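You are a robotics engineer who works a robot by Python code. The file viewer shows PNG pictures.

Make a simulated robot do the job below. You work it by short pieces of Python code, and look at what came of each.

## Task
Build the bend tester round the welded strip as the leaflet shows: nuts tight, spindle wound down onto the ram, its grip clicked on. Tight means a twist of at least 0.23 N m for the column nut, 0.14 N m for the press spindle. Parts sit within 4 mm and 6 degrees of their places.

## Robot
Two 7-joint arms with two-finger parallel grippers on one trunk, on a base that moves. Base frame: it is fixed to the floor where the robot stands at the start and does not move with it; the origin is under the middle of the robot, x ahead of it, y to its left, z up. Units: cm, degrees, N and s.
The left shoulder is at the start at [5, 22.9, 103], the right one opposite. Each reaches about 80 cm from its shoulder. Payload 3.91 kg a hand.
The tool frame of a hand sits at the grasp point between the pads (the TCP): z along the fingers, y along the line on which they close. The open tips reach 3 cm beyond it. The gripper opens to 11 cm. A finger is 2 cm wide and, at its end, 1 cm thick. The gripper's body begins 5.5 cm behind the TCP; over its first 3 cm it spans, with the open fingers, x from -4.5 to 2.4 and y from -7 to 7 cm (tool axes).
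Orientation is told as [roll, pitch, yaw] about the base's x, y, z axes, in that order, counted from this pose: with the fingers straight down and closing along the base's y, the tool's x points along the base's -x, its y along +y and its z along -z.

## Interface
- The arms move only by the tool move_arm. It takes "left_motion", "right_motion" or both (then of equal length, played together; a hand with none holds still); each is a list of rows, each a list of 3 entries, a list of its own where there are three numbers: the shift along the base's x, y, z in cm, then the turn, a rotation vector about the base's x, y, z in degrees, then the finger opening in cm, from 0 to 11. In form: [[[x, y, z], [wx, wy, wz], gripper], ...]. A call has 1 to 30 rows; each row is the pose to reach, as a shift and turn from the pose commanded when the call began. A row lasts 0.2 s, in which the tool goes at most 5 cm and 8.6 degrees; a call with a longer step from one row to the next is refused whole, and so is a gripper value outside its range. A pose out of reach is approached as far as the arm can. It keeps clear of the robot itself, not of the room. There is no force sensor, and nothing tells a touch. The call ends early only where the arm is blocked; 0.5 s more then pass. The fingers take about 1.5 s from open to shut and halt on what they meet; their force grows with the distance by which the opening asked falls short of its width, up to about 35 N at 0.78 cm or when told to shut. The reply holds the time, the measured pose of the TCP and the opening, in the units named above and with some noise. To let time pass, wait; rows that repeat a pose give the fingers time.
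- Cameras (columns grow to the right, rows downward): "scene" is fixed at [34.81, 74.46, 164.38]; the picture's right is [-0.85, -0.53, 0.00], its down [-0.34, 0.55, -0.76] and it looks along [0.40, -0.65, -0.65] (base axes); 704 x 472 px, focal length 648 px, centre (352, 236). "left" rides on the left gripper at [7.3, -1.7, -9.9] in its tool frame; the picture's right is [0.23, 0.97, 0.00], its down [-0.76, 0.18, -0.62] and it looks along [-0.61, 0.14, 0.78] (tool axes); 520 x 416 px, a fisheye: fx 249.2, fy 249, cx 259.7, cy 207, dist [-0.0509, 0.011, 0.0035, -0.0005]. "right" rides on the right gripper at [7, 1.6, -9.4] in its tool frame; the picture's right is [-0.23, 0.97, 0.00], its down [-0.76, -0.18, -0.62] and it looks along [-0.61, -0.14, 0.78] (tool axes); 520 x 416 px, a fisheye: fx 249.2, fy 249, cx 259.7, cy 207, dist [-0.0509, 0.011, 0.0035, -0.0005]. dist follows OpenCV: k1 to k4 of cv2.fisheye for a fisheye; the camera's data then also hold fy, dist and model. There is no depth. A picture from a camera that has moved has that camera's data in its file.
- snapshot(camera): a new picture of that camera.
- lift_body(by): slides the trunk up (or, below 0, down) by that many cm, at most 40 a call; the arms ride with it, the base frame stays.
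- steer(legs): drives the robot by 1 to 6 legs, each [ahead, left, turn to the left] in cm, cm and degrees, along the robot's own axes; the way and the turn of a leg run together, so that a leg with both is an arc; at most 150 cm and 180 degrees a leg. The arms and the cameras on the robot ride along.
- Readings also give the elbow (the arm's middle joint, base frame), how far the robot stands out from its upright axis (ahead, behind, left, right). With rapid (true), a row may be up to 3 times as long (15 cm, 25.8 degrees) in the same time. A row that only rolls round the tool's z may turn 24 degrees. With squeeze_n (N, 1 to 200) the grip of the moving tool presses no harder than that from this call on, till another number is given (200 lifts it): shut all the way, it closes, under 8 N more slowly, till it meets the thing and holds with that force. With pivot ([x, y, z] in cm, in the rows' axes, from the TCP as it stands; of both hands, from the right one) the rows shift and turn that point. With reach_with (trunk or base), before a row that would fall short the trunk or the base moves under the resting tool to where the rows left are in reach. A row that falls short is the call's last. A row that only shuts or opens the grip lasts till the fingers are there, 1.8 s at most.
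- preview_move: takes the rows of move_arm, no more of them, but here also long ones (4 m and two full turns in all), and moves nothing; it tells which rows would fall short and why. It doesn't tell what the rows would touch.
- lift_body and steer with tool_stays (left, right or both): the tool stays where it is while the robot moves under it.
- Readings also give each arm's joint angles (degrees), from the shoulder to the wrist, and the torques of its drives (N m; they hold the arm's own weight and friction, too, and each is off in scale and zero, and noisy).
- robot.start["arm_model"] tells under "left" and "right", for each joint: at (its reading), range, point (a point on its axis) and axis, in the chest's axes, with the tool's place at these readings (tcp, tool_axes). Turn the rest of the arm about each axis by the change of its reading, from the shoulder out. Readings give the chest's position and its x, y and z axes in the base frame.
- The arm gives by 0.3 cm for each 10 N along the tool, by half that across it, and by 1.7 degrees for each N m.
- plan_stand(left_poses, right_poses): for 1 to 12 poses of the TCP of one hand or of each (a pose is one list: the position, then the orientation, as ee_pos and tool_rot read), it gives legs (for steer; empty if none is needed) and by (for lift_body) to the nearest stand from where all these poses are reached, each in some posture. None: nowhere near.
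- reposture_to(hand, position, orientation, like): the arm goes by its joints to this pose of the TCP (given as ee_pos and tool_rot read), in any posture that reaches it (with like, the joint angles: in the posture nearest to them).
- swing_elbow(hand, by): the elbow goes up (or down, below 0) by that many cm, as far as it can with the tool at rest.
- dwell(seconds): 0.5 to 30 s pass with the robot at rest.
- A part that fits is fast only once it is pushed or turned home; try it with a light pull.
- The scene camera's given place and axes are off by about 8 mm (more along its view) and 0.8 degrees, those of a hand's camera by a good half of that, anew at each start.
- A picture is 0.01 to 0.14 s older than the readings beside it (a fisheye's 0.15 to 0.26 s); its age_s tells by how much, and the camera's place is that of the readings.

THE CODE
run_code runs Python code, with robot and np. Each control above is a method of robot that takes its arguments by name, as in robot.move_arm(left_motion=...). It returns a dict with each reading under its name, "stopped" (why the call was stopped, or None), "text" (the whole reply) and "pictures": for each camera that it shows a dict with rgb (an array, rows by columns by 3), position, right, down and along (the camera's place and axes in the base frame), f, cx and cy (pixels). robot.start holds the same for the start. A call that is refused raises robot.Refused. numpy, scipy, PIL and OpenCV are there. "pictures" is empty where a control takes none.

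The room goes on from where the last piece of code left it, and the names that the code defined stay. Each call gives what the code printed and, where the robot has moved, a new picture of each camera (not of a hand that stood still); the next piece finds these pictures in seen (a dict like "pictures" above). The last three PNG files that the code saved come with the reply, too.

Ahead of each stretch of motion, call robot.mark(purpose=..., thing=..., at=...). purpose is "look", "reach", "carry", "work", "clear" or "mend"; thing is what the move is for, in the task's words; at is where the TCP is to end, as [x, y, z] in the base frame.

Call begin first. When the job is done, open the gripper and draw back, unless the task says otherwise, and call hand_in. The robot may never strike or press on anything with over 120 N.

Request:
begin()

```text
The code runs in /workdir/runs/start0.
clock: 0.0
left_ee_pos: [26.97, 10.28, 117.58]
left_tool_rot: [-0.1, -0.2, 0.1]
left_grip_width: 11.0
left_joint angles: [133.1, 30.0, -72.6, 100.6, -41.2, 115.2, -91.6]
left_joint torques: [8.28, -0.72, 3.81, -3.75, 0.07, -0.03, -0.02]
left_elbow: [24.94, 36.85, 122.16]
right_ee_pos: [31.55, -15.81, 121.87]
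right_tool_rot: [-0.1, 0.0, 0.1]
right_grip_width: 11.01
right_joint angles: [152.6, 33.7, -100.9, 87.7, -37.1, 115.2, -118.7]
right_joint torques: [7.82, -1.29, 3.67, -4.01, -0.01, 0.03, 0.09]
right_elbow: [17.56, -38.64, 126.62]
trunk travel left (down, up): [-25.0, 25.3]
robot x, y, heading: [0.12, -0.12, -0.4]
stands out: [36.1, 29.5, 43.3, 45.2]
chest position: [-0.04, 0.06, 103.01]
chest axes: [[1.0, 0.0, 0.0], [0.0, 1.0, 0.0], [0.0, 0.0, 1.0]]
at 0 s; pictures: scene, right, left
```

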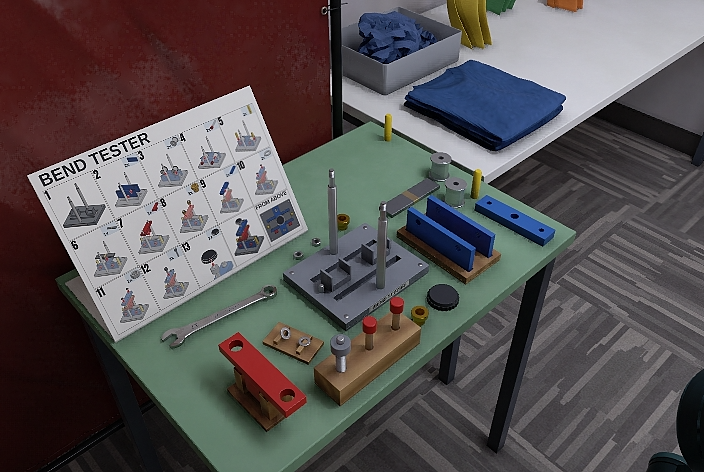

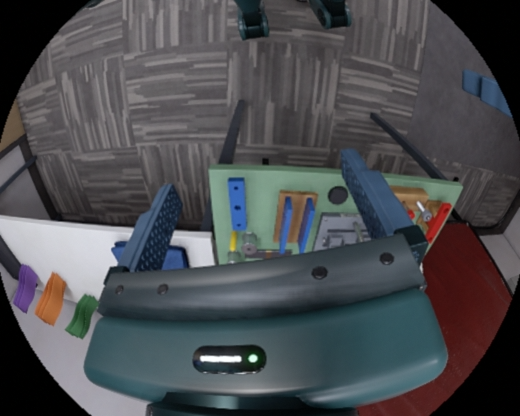

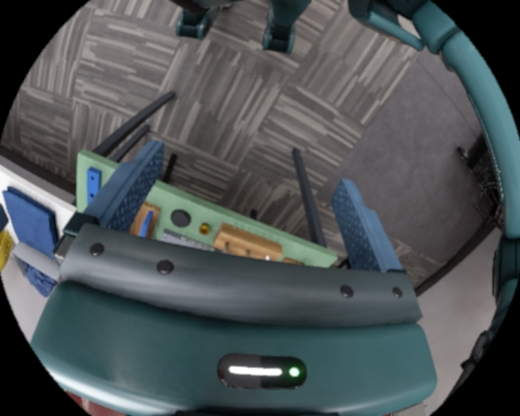

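```python
from PIL import Image
import cv2, os, time
print(os.getcwd())
print(robot.start.keys())
S=robot.start['pictures']['scene']
print({k:v for k,v in S.items() if k!='rgb'})
for h in ['left','right']:
    print({k:v for k,v in robot.start['pictures'][h].items() if k!='rgb'})
print(robot.start['arm_model'])
def crop(rgb,x0,y0,x1,y1,s,name):
    im=Image.fromarray(rgb[y0:y1,x0:x1]).resize((int((x1-x0)*s),int((y1-y0)*s)),Image.LANCZOS); im.save(name)
crop(S['rgb'],20,80,320,350,5,'a.png')
crop(S['rgb'],260,100,580,340,5,'b.png')
crop(S['rgb'],150,230,470,440,5,'c.png')
```

```text
/workdir/runs/start0
dict_keys(['stopped', 'text', 'clock', 'left_ee_pos', 'left_tool_rot', 'left_grip_width', 'left_joint angles', 'left_joint torques', 'left_elbow', 'right_ee_pos', 'right_tool_rot', 'right_grip_width', 'right_joint angles', 'right_joint torques', 'right_elbow', 'trunk travel left (down, up)', 'robot x, y, heading', 'stands out', 'chest position', 'chest axes', 'pictures', 'arm_model'])
{'position': array([ 34.81,  74.46, 164.38]), 'right': array([-0.8508, -0.5254,  0.    ]), 'down': array([-0.3407,  0.5517, -0.7613]), 'along': array([ 0.4   , -0.6477, -0.6484]), 'f': 648.4, 'cx': 352.0, 'cy': 236.0, 'age_s': 0.044}
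{'position': array([ 19.65,   8.56, 127.64]), 'right': array([-0.2286,  0.9735, -0.0022]), 'down': array([0.7599, 0.1798, 0.6247]), 'along': array([ 0.6085,  0.1411, -0.7809]), 'f': 249.2, 'cx': 259.7, 'cy': 207.0, 'fy': 249.0, 'dist': array([-0.0509,  0.011 ,  0.0035, -0.0005]), 'model': 'fisheye', 'age_s': 0.169}
{'position': array([ 24.46, -14.19, 131.21]), 'right': array([2.274e-01, 9.739e-01, 2.000e-04]), 'down': array([ 0.7613, -0.1778,  0.6235]), 'along': array([ 0.6072, -0.1416, -0.7819]), 'f': 249.2, 'cx': 259.7, 'cy': 207.0, 'fy': 249.0, 'dist': array([-0.0509,  0.011 ,  0.0035, -0.0005]), 'model': 'fisheye', 'age_s': 0.226}
{'left': {'at': [133.1, 30.04, -72.61, 100.63, -41.17, 115.16, -91.57], 'range': [[-66.0, 170.0], [-23.0, 147.0], [-147.0, 147.0], [2.0, 144.0], [-164.0, 164.0], [-115.0, 115.0], [-172.0, 172.0]], 'point': [[5.0, 16.46, 0.0], [5.0, 22.9, 0.0], [10.88, 27.56, 5.5], [24.88, 36.77, 19.43], [26.42, 28.77, 24.88], [26.94, 10.32, 33.58], [26.95, 10.31, 28.08]], 'axis': [[0.0, -1.0, 0.0], [-0.6833, 0.0, 0.7302], [-0.632, -0.5007, -0.5915], [0.7613, -0.2587, -0.5945], [-0.0255, 0.9042, -0.4263], [0.9996, 0.0289, 0.0013], [-0.0013, 0.0012, 1.0]], 'slides': [False, False, False, False, False, False, False], 'tcp': [26.97, 10.3, 14.58], 'tool_axes': [[-1.0, -0.0015, -0.0013], [-0.0015, 1.0, -0.0012], [0.0013, -0.0012, -1.0]]}, 'right': {'at': [152.56, 33.73, -100.94, 87.74, -37.1, 115.16, -118.69], 'range': [[-66.0, 170.0], [-23.0, 147.0], [-147.0, 147.0], [2.0, 144.0], [-164.0, 164.0], [-115.0, 115.0], [-172.0, 172.0]], 'point': [[5.0, -16.46, 0.0], [5.0, -22.9, 0.0], [8.56, -28.06, 6.86], [17.72, -38.48, 23.67], [22.62, -32.03, 29.2], [31.49, -15.83, 37.87], [31.49, -15.83, 32.37]], 'axis': [[0.0, -1.0, 0.0], [0.8875, 0.0, -0.4609], [0.3833, -0.5553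, 0.7381], [-0.8228, 0.1578, 0.546], [0.4344, 0.794, 0.4252], [-0.8773, 0.48, 0.0], [0.0, 0.0001, -1.0]], 'slides': [False, False, False, False, False, False, False], 'tcp': [31.49, -15.83, 18.87], 'tool_axes': [[-1.0, 0.0, 0.0], [0.0, 1.0, 0.0001], [0.0, 0.0001, -1.0]]}}
at 0 s; pictures: a.png, b.png, c.png
```

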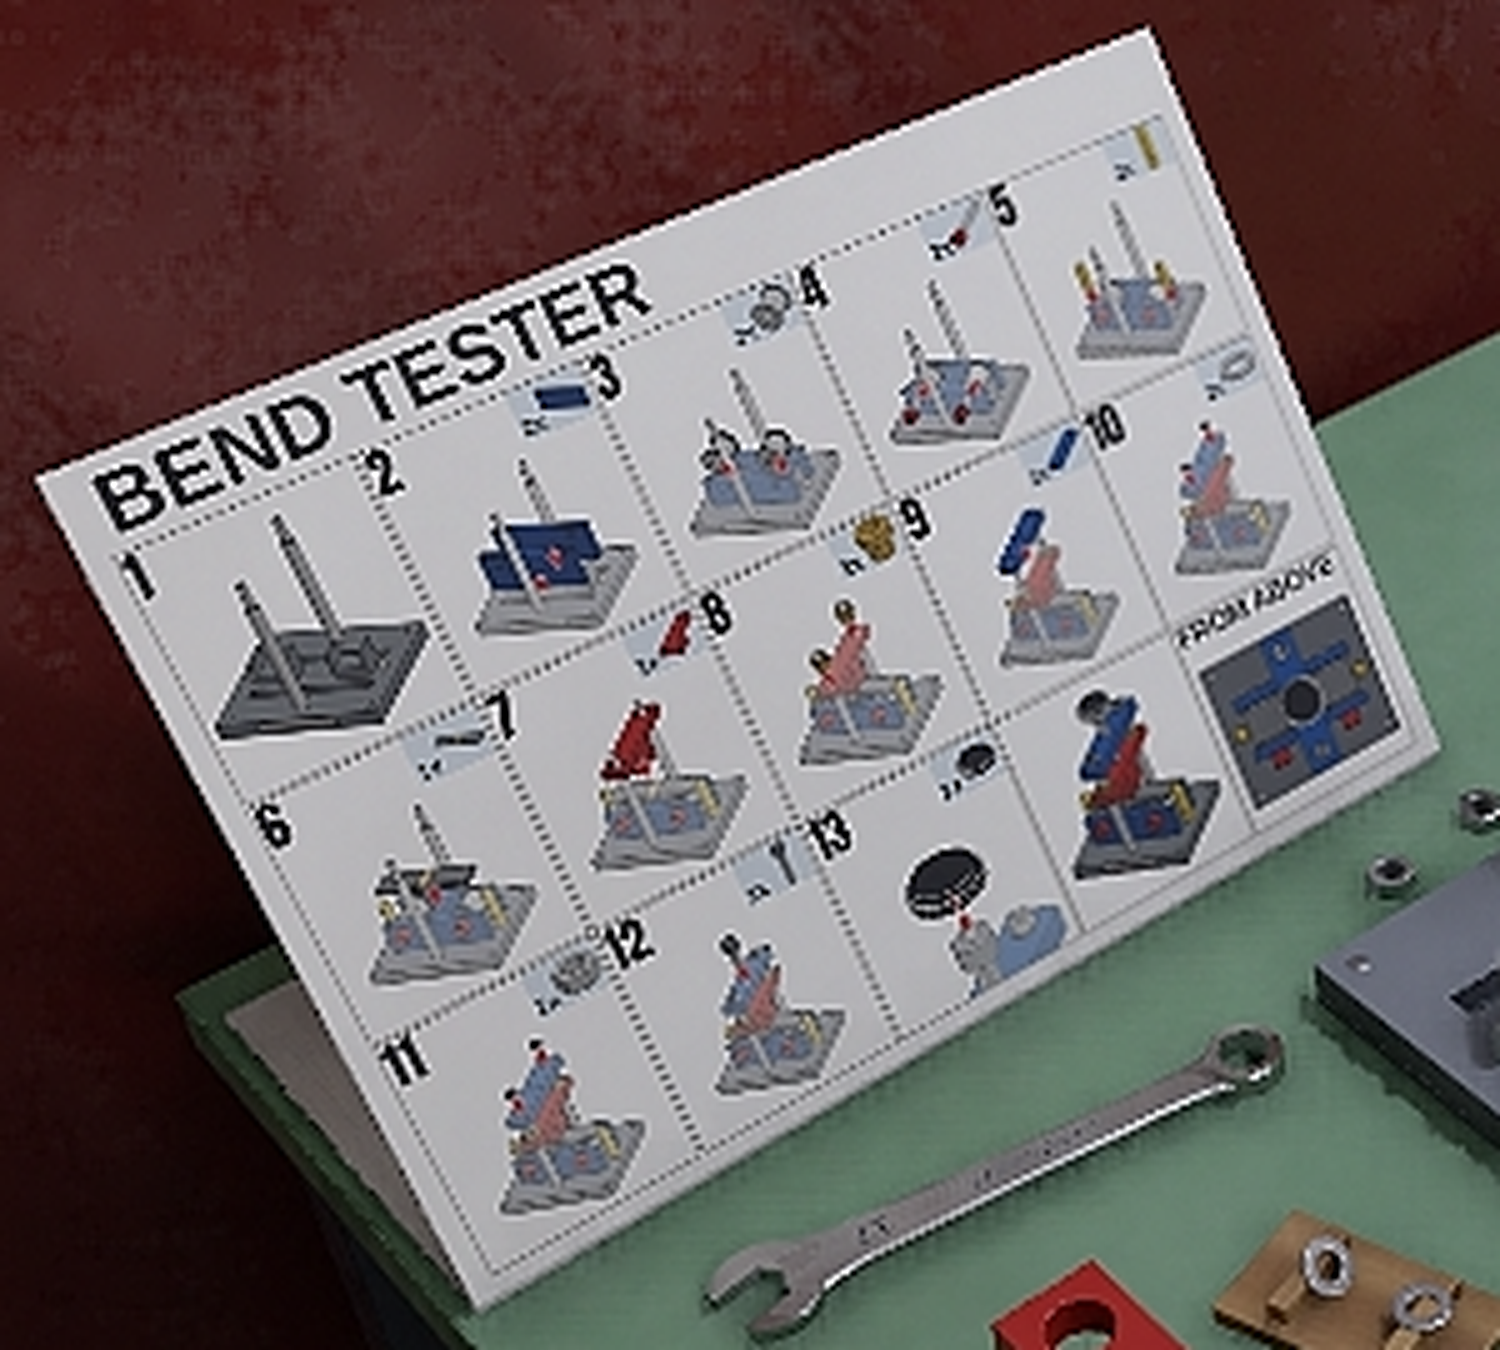

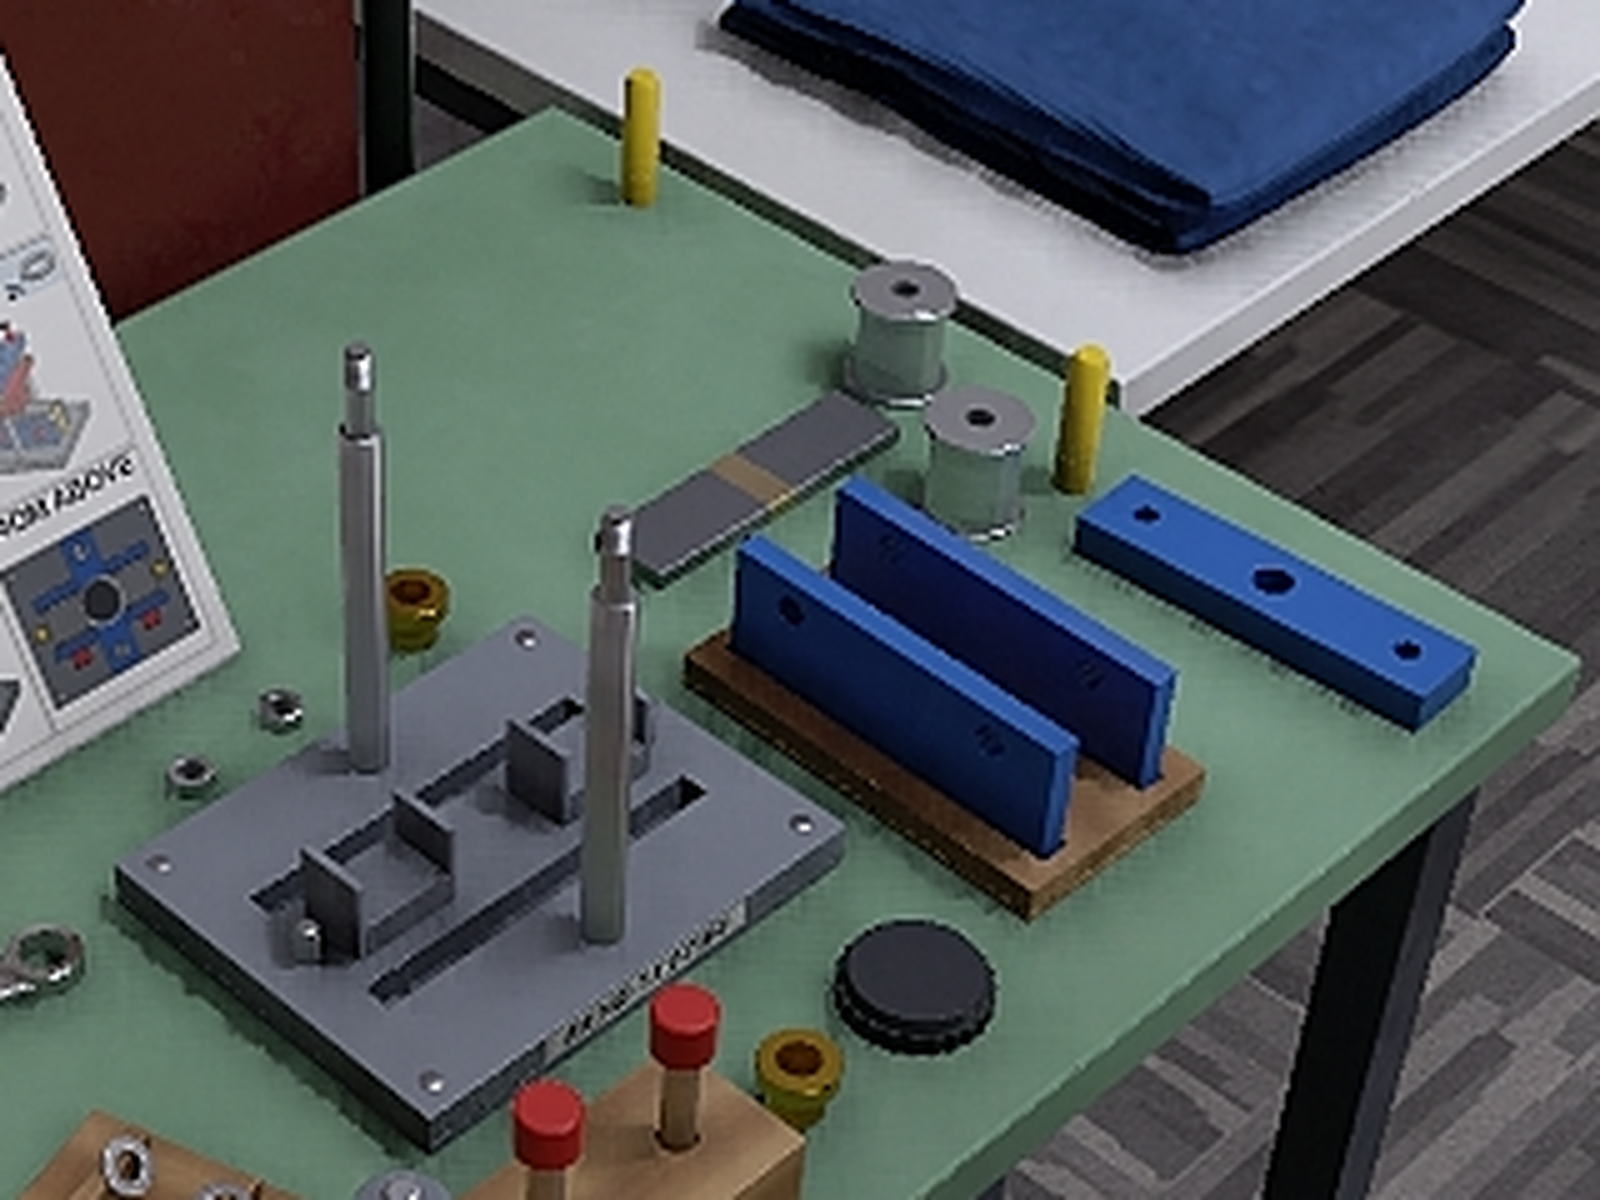

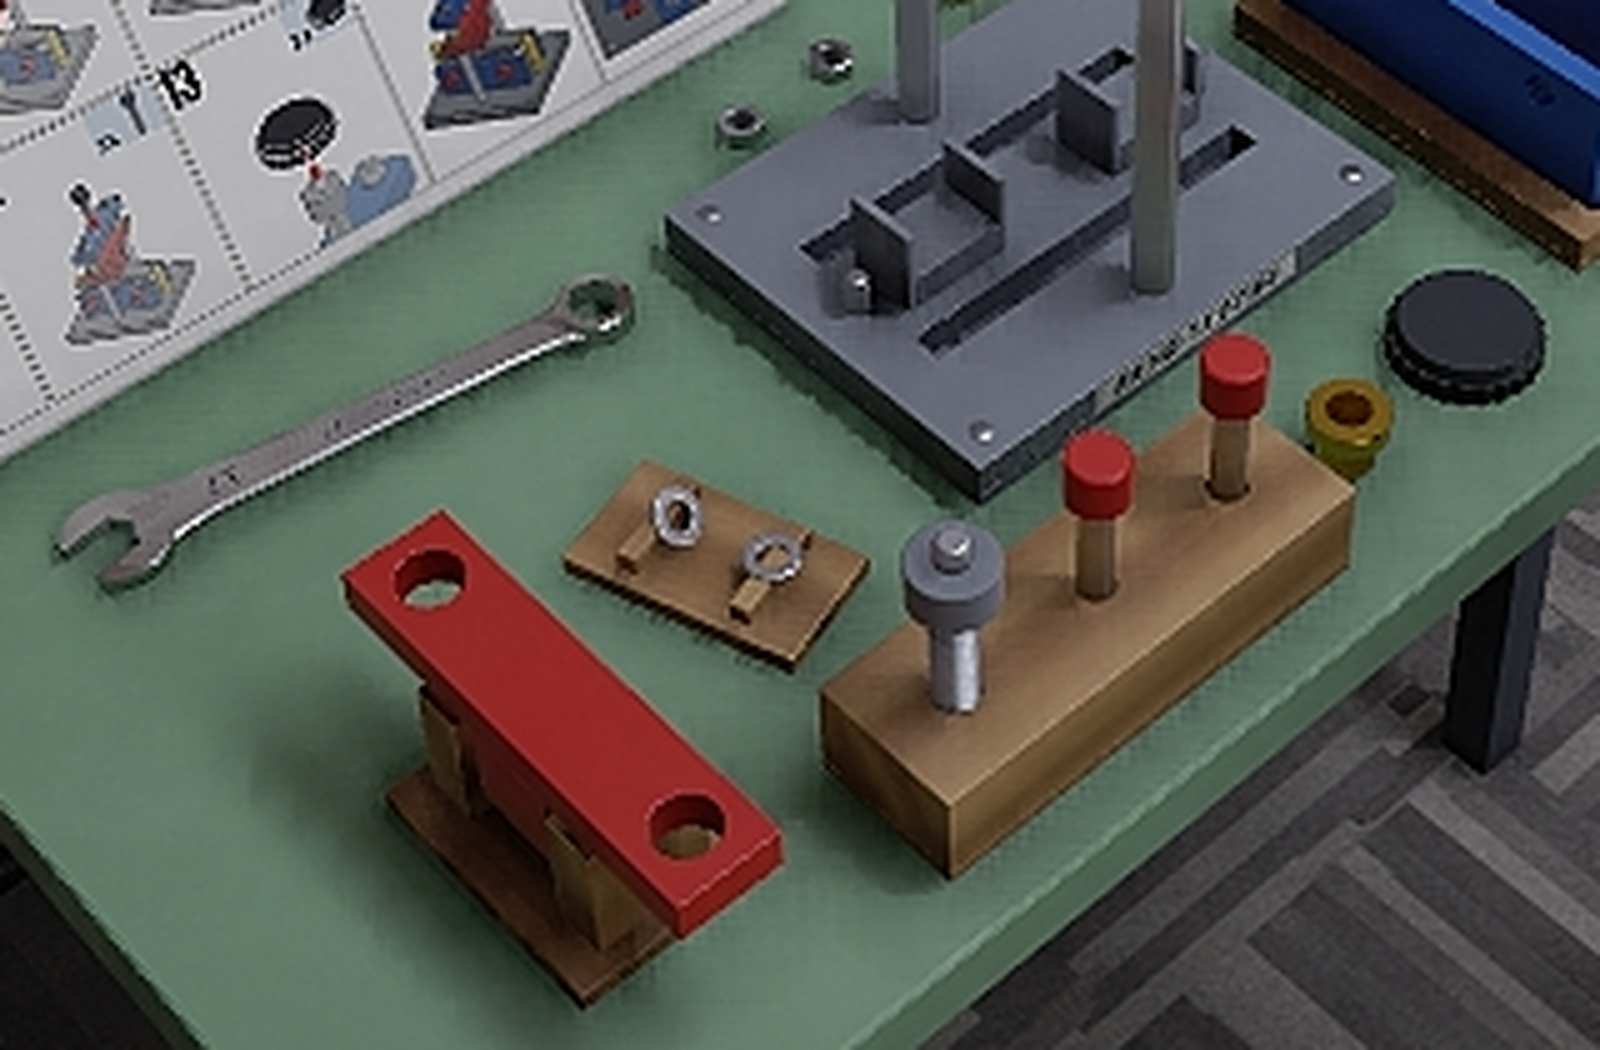

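```python
def snap(cam):
    r=robot.snapshot(camera=cam); return r['pictures'][cam]
def avg(cam,n=8):
    P=[snap(cam) for i in range(n)]
    p=dict(P[-1]); p['rgb']=np.clip(np.mean([q['rgb'].astype(np.float32) for q in P],0),0,255).astype(np.uint8); return p
S0=avg('scene',12)
Image.fromarray(S0['rgb']).save('/workdir/S0.png')
src=np.float32([[20+35/5,80+477/5],[20+1150/5,80+27/5],[20+1440/5,80+745/5],[20+480/5,80+1310/5]])-0.5
W,H=2000,1400
M=cv2.getPerspectiveTransform(src,np.float32([[0,0],[W,0],[W,H],[0,H]]))
L=cv2.warpPerspective(S0['rgb'],M,(W,H),flags=cv2.INTER_CUBIC)
Image.fromarray(L).save('a.png')
r=robot.snapshot(camera='scene'); print(r['text'])
```

```text
taken
at 0 s; pictures: S0.png, a.png
```

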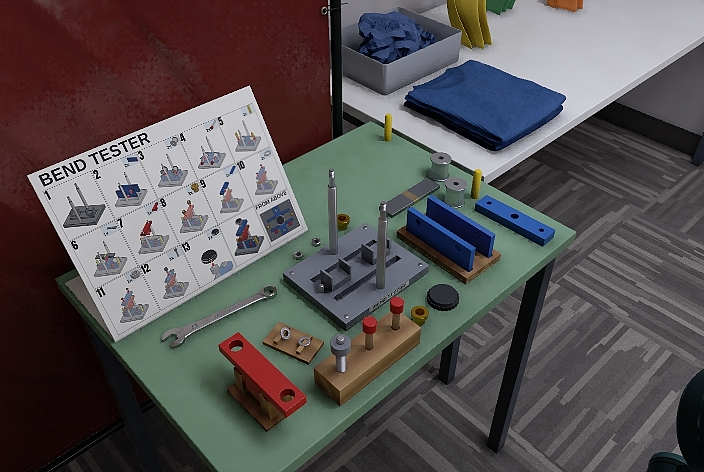

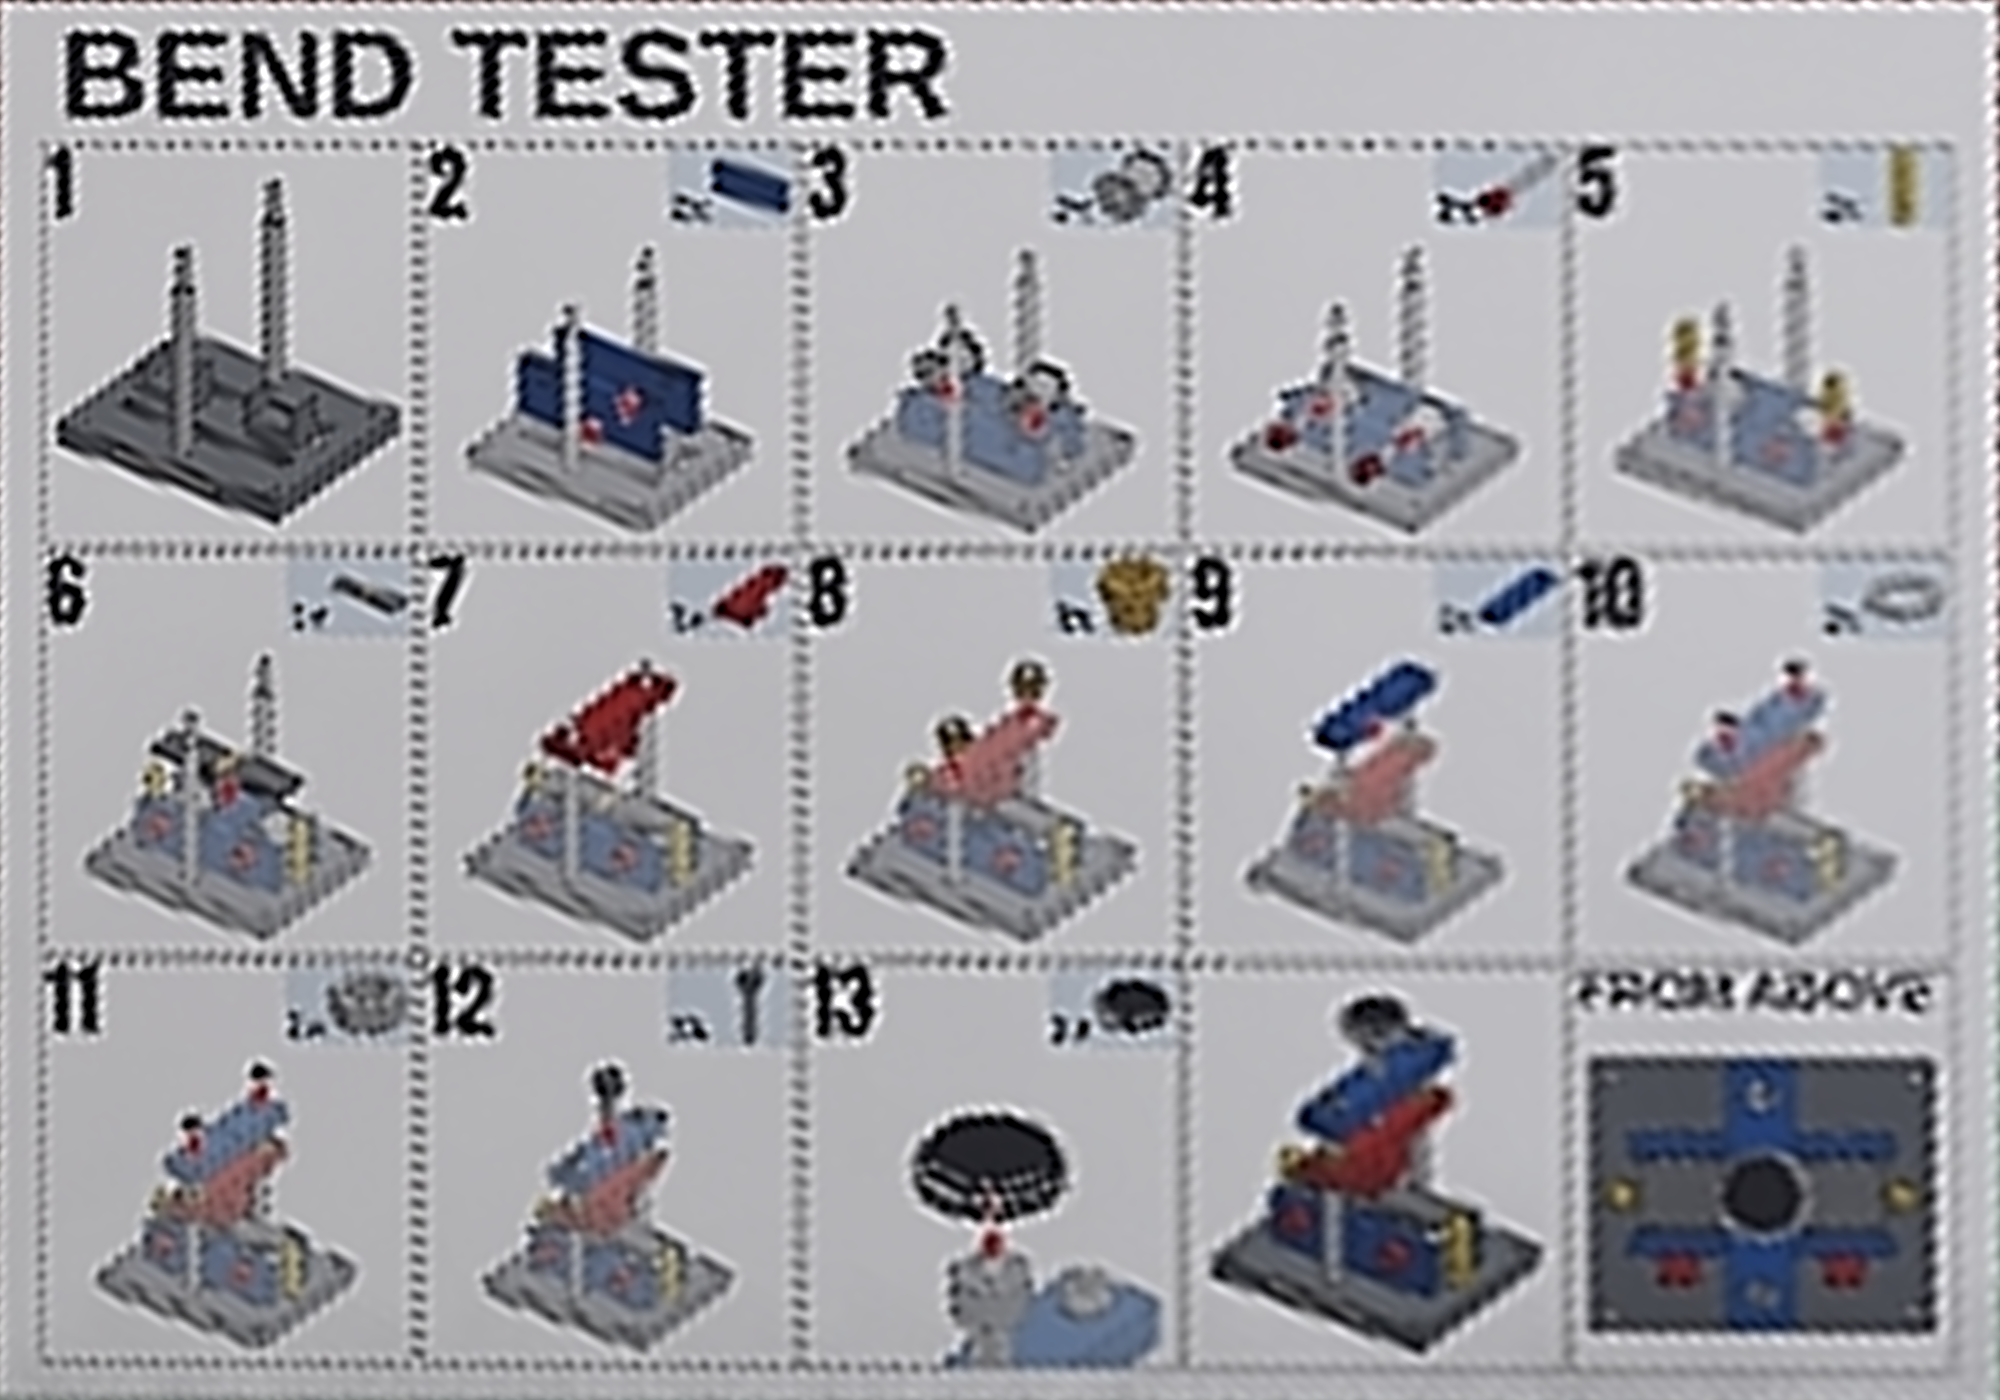

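```python
lib=r'''
import numpy as np, cv2, pickle, os
from PIL import Image, ImageDraw
from scipy.spatial.transform import Rotation as Rot
from scipy.optimize import least_squares
np.set_printoptions(precision=2,suppress=True,linewidth=160)
def camR(p):
    R=np.array([p['right'],p['down'],p['along']],float).T
    u,s,vt=np.linalg.svd(R); return u@vt
def proj(p,X):
    X=np.asarray(X,float); Y=(X-p['position'])@camR(p)
    if p.get('model')=='fisheye':
        r=np.hypot(Y[...,0],Y[...,1])+1e-12; th=np.arctan2(r,Y[...,2]); k=p['dist']
        td=th*(1+k[0]*th**2+k[1]*th**4+k[2]*th**6+k[3]*th**8)
        return np.stack([p['cx']+p['f']*td*Y[...,0]/r,p['cy']+p['fy']*td*Y[...,1]/r],-1)
    return np.stack([p['cx']+p['f']*Y[...,0]/Y[...,2],p['cy']+p['f']*Y[...,1]/Y[...,2]],-1)
def ray(p,uv):
    uv=np.asarray(uv,float)
    if p.get('model')=='fisheye':
        a=(uv[...,0]-p['cx'])/p['f']; b=(uv[...,1]-p['cy'])/p['fy']; td=np.hypot(a,b)+1e-12; th=td.copy(); k=p['dist']
        for i in range(20): th=td/(1+k[0]*th**2+k[1]*th**4+k[2]*th**6+k[3]*th**8)
        d=np.stack([np.sin(th)*a/td,np.sin(th)*b/td,np.cos(th)],-1)
    else:
        d=np.stack([(uv[...,0]-p['cx'])/p['f'],(uv[...,1]-p['cy'])/p['f'],np.ones(uv.shape[:-1])],-1)
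        d/=np.linalg.norm(d,axis=-1,keepdims=True)
    return d@camR(p).T
def onz(p,uv,z):
    d=ray(p,uv); t=(z-p['position'][2])/d[...,2]; return p['position']+d*t[...,None]
def onplane(p,uv,P0,n):
    d=ray(p,uv); t=np.dot(np.asarray(P0)-p['position'],n)/(d@np.asarray(n)); return p['position']+d*np.asarray(t)[...,None]
def tri(*obs):
    A=np.zeros((3,3)); b=np.zeros(3)
    for p,uv in obs:
        d=ray(p,uv); M=np.eye(3)-np.outer(d,d); A+=M; b+=M@p['position']
    X=np.linalg.solve(A,b)
    return X,[round(float(np.linalg.norm(proj(p,X)-uv)),1) for p,uv in obs]
def zoom(p,x0,y0,x1,y1,s,name,lines=None,pts=None,grid=10,gamma=1.0):
    """enlarged crop; ticks give pixel coordinates (pixel centres are whole numbers)"""
    rgb=p['rgb'] if isinstance(p,dict) else p
    W=int((x1-x0)*s);H=int((y1-y0)*s)
    M=np.float32([[1/s,0,x0],[0,1/s,y0]])
    a=cv2.warpAffine(rgb,M,(W,H),flags=cv2.INTER_CUBIC|cv2.WARP_INVERSE_MAP)
    if gamma!=1: a=(255*(a/255.)**gamma).astype(np.uint8)
    a=np.ascontiguousarray(a)
    T=lambda uv:(np.asarray(uv)-[x0,y0])*s
    for ln in (lines or []):
        col=(0,255,255)
        if isinstance(ln,tuple): ln,col=ln
        cv2.polylines(a,[np.int32(np.clip(T(proj(p,ln)),-3e4,3e4)*16)],False,col,1,cv2.LINE_AA,4)
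    for q in (pts if pts is not None else []):
        uv=T(proj(p,q) if len(q)==3 else q); cv2.drawMarker(a,(int(round(uv[0])),int(round(uv[1]))),(255,0,255),cv2.MARKER_CROSS,9,1)
    im=Image.fromarray(a); d=ImageDraw.Draw(im)
    if grid:
        for x in range(int(np.ceil(x0/grid))*grid,int(x1),grid):
            d.line([((x-x0)*s,0),((x-x0)*s,6)],fill=(255,255,0)); d.text(((x-x0)*s+2,5),str(x),fill=(255,255,0))
        for y in range(int(np.ceil(y0/grid))*grid,int(y1),grid):
            d.line([(0,(y-y0)*s),(6,(y-y0)*s)],fill=(255,255,0)); d.text((8,(y-y0)*s-5),str(y),fill=(255,255,0))
    if name: im.save(name)
    return im
'''
open('/workdir/lib1.py','w').write(lib); exec(lib)
R0=avg('right',8); L0=avg('left',8)
zoom(R0,200,150,470,280,5,'a.png'); zoom(L0,70,140,350,280,5,'b.png')
```

```text
at 0 s; pictures: a.png, b.png
```

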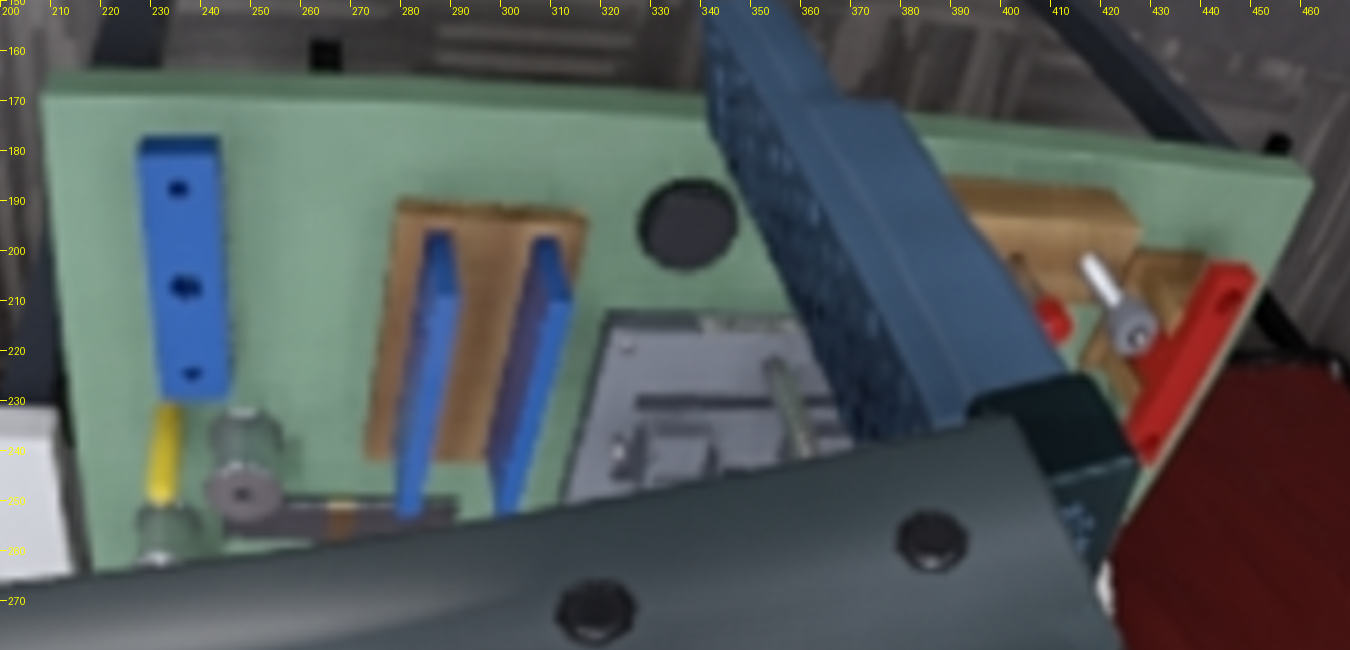

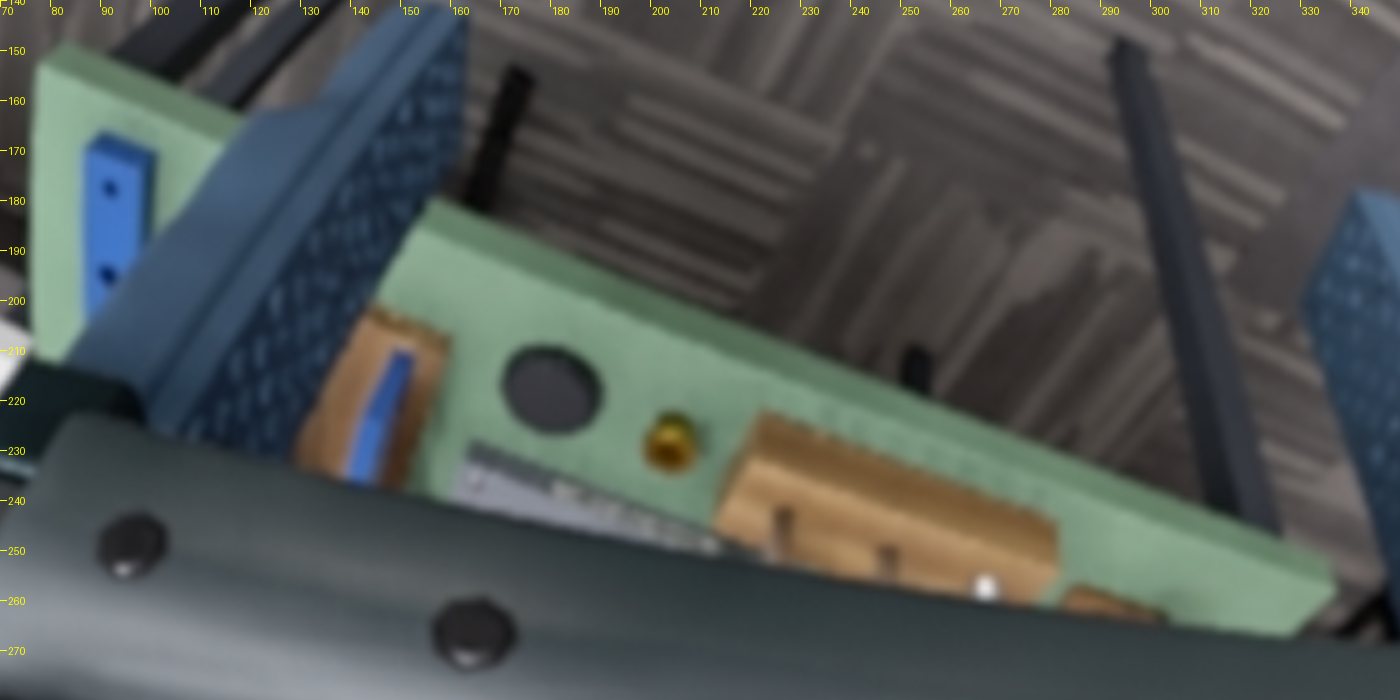

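```python
B=lambda X,Y:(260+X/5-.5,100+Y/5-.5)
C=lambda X,Y:(150+X/5-.5,230+Y/5-.5)
print('corner',tri((S0,B(1580,660)),(R0,(208,169)),(L0,(77.5,153))))
print('h1',tri((S0,B(1407,650)),(R0,(235.5,187.5)),(L0,(92,177.5))))
print('h2',tri((S0,B(1273,580)),(R0,(237,207.3)),(L0,(91.5,195))))
print('h3',tri((S0,B(1146,514)),(R0,(238.3,224.6))))
print('screw',tri((S0,B(802,824)),(R0,(325.5,219.3)),(L0,(165.5,236.5))))
print('roller',tri((S0,B(980,417)),(R0,(248.3,248.7))))
print('cornerL',tri((R0,(462.5,186.5)),(L0,(337,258))))
print('cap',tri((S0,B(915,968)),(R0,(338,196)),(L0,(180,219.5))))
print('spindle top',tri((S0,C(950,543)),(R0,(427.5,217.5))))
print('ramhole',tri((S0,C(687,825)),(R0,(446.5,209.5))))
print('ramhole2',tri((S0,C(430,577)),(R0,(430,238.5))))
```

```text
corner (array([ 48.9 , -31.92,  82.05]), [1.0, 1.0, 1.2])
h1 (array([ 54.42, -26.73,  83.73]), [1.0, 0.8, 1.3])
h2 (array([ 60.33, -28.14,  83.65]), [1.2, 0.6, 1.0])
h3 (array([ 66.21, -29.71,  83.57]), [1.2, 0.9])
screw (array([70.27, -6.48, 82.87]), [1.0, 1.4, 1.9])
roller (array([ 73.5 , -28.9 ,  86.01]), [1.9, 1.4])
cornerL (array([74.03, 47.47, 77.01]), [0.6, 0.6])
cap (array([63.74, -2.59, 82.09]), [1.3, 1.5, 2.1])
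spindle top (array([69.86, 21.3 , 90.29]), [0.5, 0.3])
ramhole (array([72.32, 31.62, 86.83]), [0.9, 0.4])
ramhole2 (array([84.31, 28.43, 86.74]), [0.4, 0.2])
at 0 s; pictures: none, as the robot has not moved
```

```python
def ortho(p,z,x0,x1,y0,y1,s,name=None,org=(0,0),ang=0,grid=5,gamma=1.0,lines=None):
    # up = +x, left=+y (in frame org/ang)
    xs=x1-np.arange(int((x1-x0)*s))/s; ys=y1-np.arange(int((y1-y0)*s))/s
    X,Y=np.meshgrid(xs,ys,indexing='ij'); c,sn=np.cos(np.radians(ang)),np.sin(np.radians(ang))
    P=np.stack([org[0]+c*X-sn*Y,org[1]+sn*X+c*Y,np.full_like(X,z)],-1)
    uv=proj(p,P).astype(np.float32)
    a=cv2.remap(p['rgb'],uv[...,0],uv[...,1],cv2.INTER_CUBIC)
    if gamma!=1: a=(255*(a/255.)**gamma).astype(np.uint8)
    for ln in (lines or []):
        ln=np.asarray(ln); q=np.stack([(y1-ln[:,1])*s,(x1-ln[:,0])*s],-1)
        cv2.polylines(a,[np.int32(q*16)],False,(0,255,255),1,cv2.LINE_AA,4)
    im=Image.fromarray(a); d=ImageDraw.Draw(im)
    for x in np.arange(np.ceil(x0/grid)*grid,x1,grid):
        d.line([(0,(x1-x)*s),(8,(x1-x)*s)],fill=(255,255,0)); d.text((10,(x1-x)*s-5),'%g'%x,fill=(255,255,0))
    for y in np.arange(np.ceil(y0/grid)*grid,y1,grid):
        d.line([((y1-y)*s,0),((y1-y)*s,8)],fill=(255,255,0)); d.text(((y1-y)*s+2,8),'%g'%y,fill=(255,255,0))
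    if name: im.save(name)
    return im
ortho(S0,81.5,40,125,-50,55,12,'a.png')
for n,uv in dict(tNR=B(1580,660),tFR=B(552,107),tFL=(56,279),e=C(1175,1000)).items(): print(n,onz(S0,uv,81.7))
for n,uv in dict(NR=B(845,826),FR=B(530,615),FL=B(116,868),NL=B(432,1122)).items(): print(n,onz(S0,uv,83))
```

```text
tNR [ 48.83 -32.59  81.7 ]
tFR [105.2  -47.99  81.7 ]
tFL [125.41  30.54  81.7 ]
e [58.95 26.36 81.7 ]
NR [68.76 -7.3  83.  ]
FR [ 84.9  -11.76  83.  ]
FL [90.25  8.6  83.  ]
NL [73.99 12.96 83.  ]
at 0 s; pictures: a.png
```

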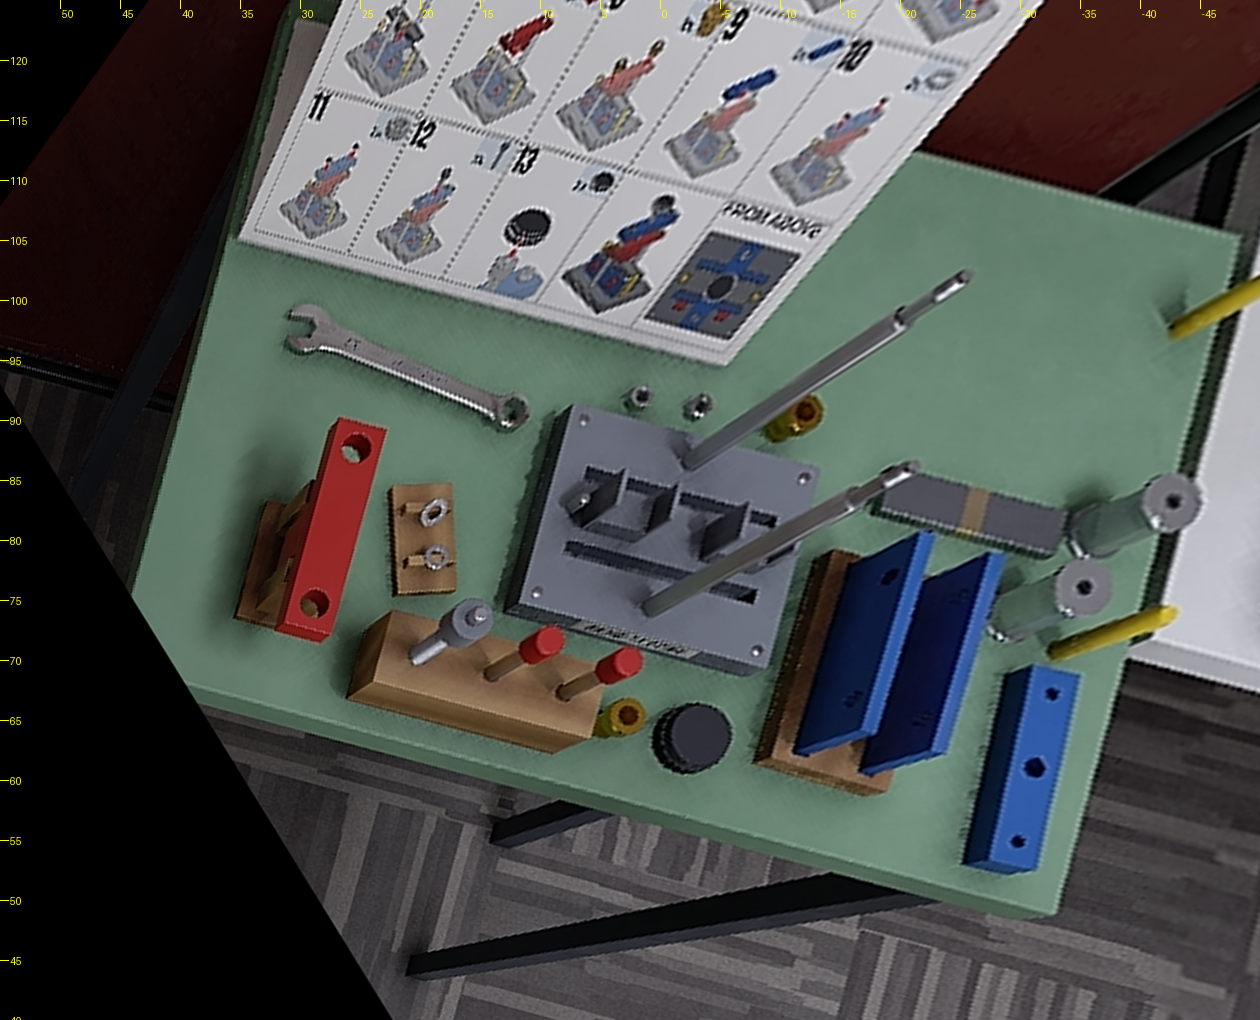

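```python
for uv in [(240,38),(268,36),(322,25),(350,22)]: print('R',onz(R0,uv,3))
for uv in [(178,35),(205,36),(265,48),(292,50)]: print('L',onz(L0,uv,3))
print('legs',onz(S0,(497,450),0),onz(S0,(447,382),0),onz(R0,(243,100),0),onz(R0,(373,115),0),onz(L0,(296,149),0))
lib2=r'''
R_DOWN=np.diag([-1.,1,-1])
def rpy2R(rpy): return Rot.from_euler('xyz',rpy,degrees=True).as_matrix()@R_DOWN
def R2rpy(R): return Rot.from_matrix(R@R_DOWN.T).as_euler('xyz',degrees=True)
def Rz(a): return Rot.from_euler('z',a,degrees=True).as_matrix()
def Ry(a): return Rot.from_euler('y',a,degrees=True).as_matrix()
def Rx(a): return Rot.from_euler('x',a,degrees=True).as_matrix()
def rv2R(v): return Rot.from_rotvec(np.radians(v)).as_matrix()
def R2rv(R): return np.degrees(Rot.from_matrix(R).as_rotvec())
AM=robot.start['arm_model']
def _rod(a,t):
    K=np.array([[0,-a[2],a[1]],[a[2],0,-a[0]],[-a[1],a[0],0]]); return np.eye(3)+np.sin(t)*K+(1-np.cos(t))*K@K
def fk(h,q,full=False):
    m=AM[h]; R=np.eye(3); t=np.zeros(3); P=[];A=[]
    for i in range(7):
        a=np.array(m['axis'][i]); a=a/np.linalg.norm(a); p=np.array(m['point'][i])
        P.append(R@p+t); A.append(R@a)
        Q=_rod(a,np.radians(q[i]-m['at'][i])); t=t+R@(p-Q@p); R=R@Q
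    pos=R@np.array(m['tcp'])+t; Rt=R@np.array(m['tool_axes']).T
    return (pos,Rt,np.array(P),np.array(A)) if full else (pos,Rt)
def ik(h,pos,R,q0,it=60,center=0.15):
    rg=np.array(AM[h]['range']); q=np.array(q0,float); mid=rg.mean(1); half=(rg[:,1]-rg[:,0])/2
    for k in range(it):
        p,Rt,P,A=fk(h,q,True)
        e=np.r_[pos-p,20*Rot.from_matrix(R@Rt.T).as_rotvec()]
        J=np.vstack([np.cross(A,p-P).T,20*A.T])
        Ji=J.T@np.linalg.inv(J@J.T+0.5*np.eye(6))
        u=(q-mid)/half
        dq=Ji@e+(np.eye(7)-np.linalg.pinv(J)@J)@(-center*u**3*(k<it-10))
        dq*=min(1,0.4/np.abs(dq).max()+1e-9)
        q=np.clip(q+np.degrees(dq),rg[:,0],rg[:,1])
    p,Rt=fk(h,q); err=np.linalg.norm(pos-p)+20*np.linalg.norm(Rot.from_matrix(R@Rt.T).as_rotvec())
    return q,err,np.minimum(q-rg[:,0],rg[:,1]-q).min()
'''
open('/workdir/lib2.py','w').write(lib2); exec(lib2)
for h in ['left','right']:
    p,Rt,P,A=fk(h,AM[h]['at'],True); print(np.linalg.norm(np.diff(P,axis=0),axis=1),np.linalg.norm(P[3]-P[1]),np.linalg.norm(P[5]-P[3]))
    print(fk(h,np.zeros(7),True))
def fingers(pos,R,w):
    L=[]
    for s in (-1,1):
        L.append(np.array([[-1,s*w/2,-3],[-1,s*w/2,3],[1,s*w/2,3],[1,s*w/2,-3],[-1,s*w/2,-3]])@R.T+pos)
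        L.append(np.array([[1,s*w/2,3],[1,s*(w/2+1),3],[1,s*(w/2+1),0]])@R.T+pos)
    return [np.concatenate([np.linspace(a,b,8) for a,b in zip(l[:-1],l[1:])]) for l in L]
st=robot.start
zoom(R0,80,120,450,300,4,'a.png',lines=fingers(np.array(st['right_ee_pos']),rpy2R(st['right_tool_rot']),11),grid=20)
zoom(L0,50,120,420,300,4,'b.png',lines=fingers(np.array(st['left_ee_pos']),rpy2R(st['left_tool_rot']),11),grid=20)
```

```text
R [ 19.54 -22.84   3.  ]
R [21.72 -9.4   3.  ]
R [19.76 18.29  3.  ]
R [18.94 33.51  3.  ]
L [ 21.51 -32.12   3.  ]
L [ 20.85 -18.29   3.  ]
L [21.98 11.41  3.  ]
L [19.59 24.12  3.  ]
legs [ 52.59 -32.09   0.  ] [ 74.64 -45.94   0.  ] [ 53.55 -30.06   0.  ] [74.69 41.72  0.  ] [73.37 42.02  0.  ]
[ 6.44  9.3  21.79  9.8  20.4   5.5 ] 31.066319382894395 30.067733536134714
(array([  5.01,  22.92, -80.  ]), array([[-1., -0.,  0.],
       [-0.,  1.,  0.],
       [-0.,  0., -1.]]), array([[  5.  ,  16.46,   0.  ],
       [  5.  ,  22.9 ,   0.  ],
       [  5.  ,  22.9 ,  -9.3 ],
       [  7.  ,  22.91, -31.  ],
       [  5.01,  22.91, -40.6 ],
       [  5.01,  22.91, -61.  ],
       [  5.01,  22.91, -66.5 ]]), array([[ 0., -1.,  0.],
       [ 1.,  0., -0.],
       [-0., -0.,  1.],
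       [ 0., -1., -0.],
       [-0., -0.,  1.],
       [ 0., -1., -0.],
       [-0., -0.,  1.]]))
[ 6.44  9.29 21.8   9.81 20.4   5.5 ] 31.061289413029844 30.071172241866456
(array([  5. , -22.9, -80. ]), array([[-1.,  0., -0.],
       [ 0.,  1., -0.],
       [ 0., -0., -1.]]), array([[  5.  , -16.46,   0.  ],
       [  5.  , -22.9 ,   0.  ],
       [  5.  , -22.9 ,  -9.29],
       [  7.  , -22.9 , -31.  ],
       [  5.  , -22.9 , -40.6 ],
       [  5.  , -22.9 , -61.  ],
       [  5.  , -22.9 , -66.5 ]]), array([[ 0., -1.,  0.],
       [-1.,  0.,  0.],
       [-0., -0., -1.],
       [-0., -1.,  0.],
       [-0., -0., -1.],
       [-0., -1.,  0.],
       [-0., -0., -1.]]))
at 0 s; pictures: a.png, b.png
```

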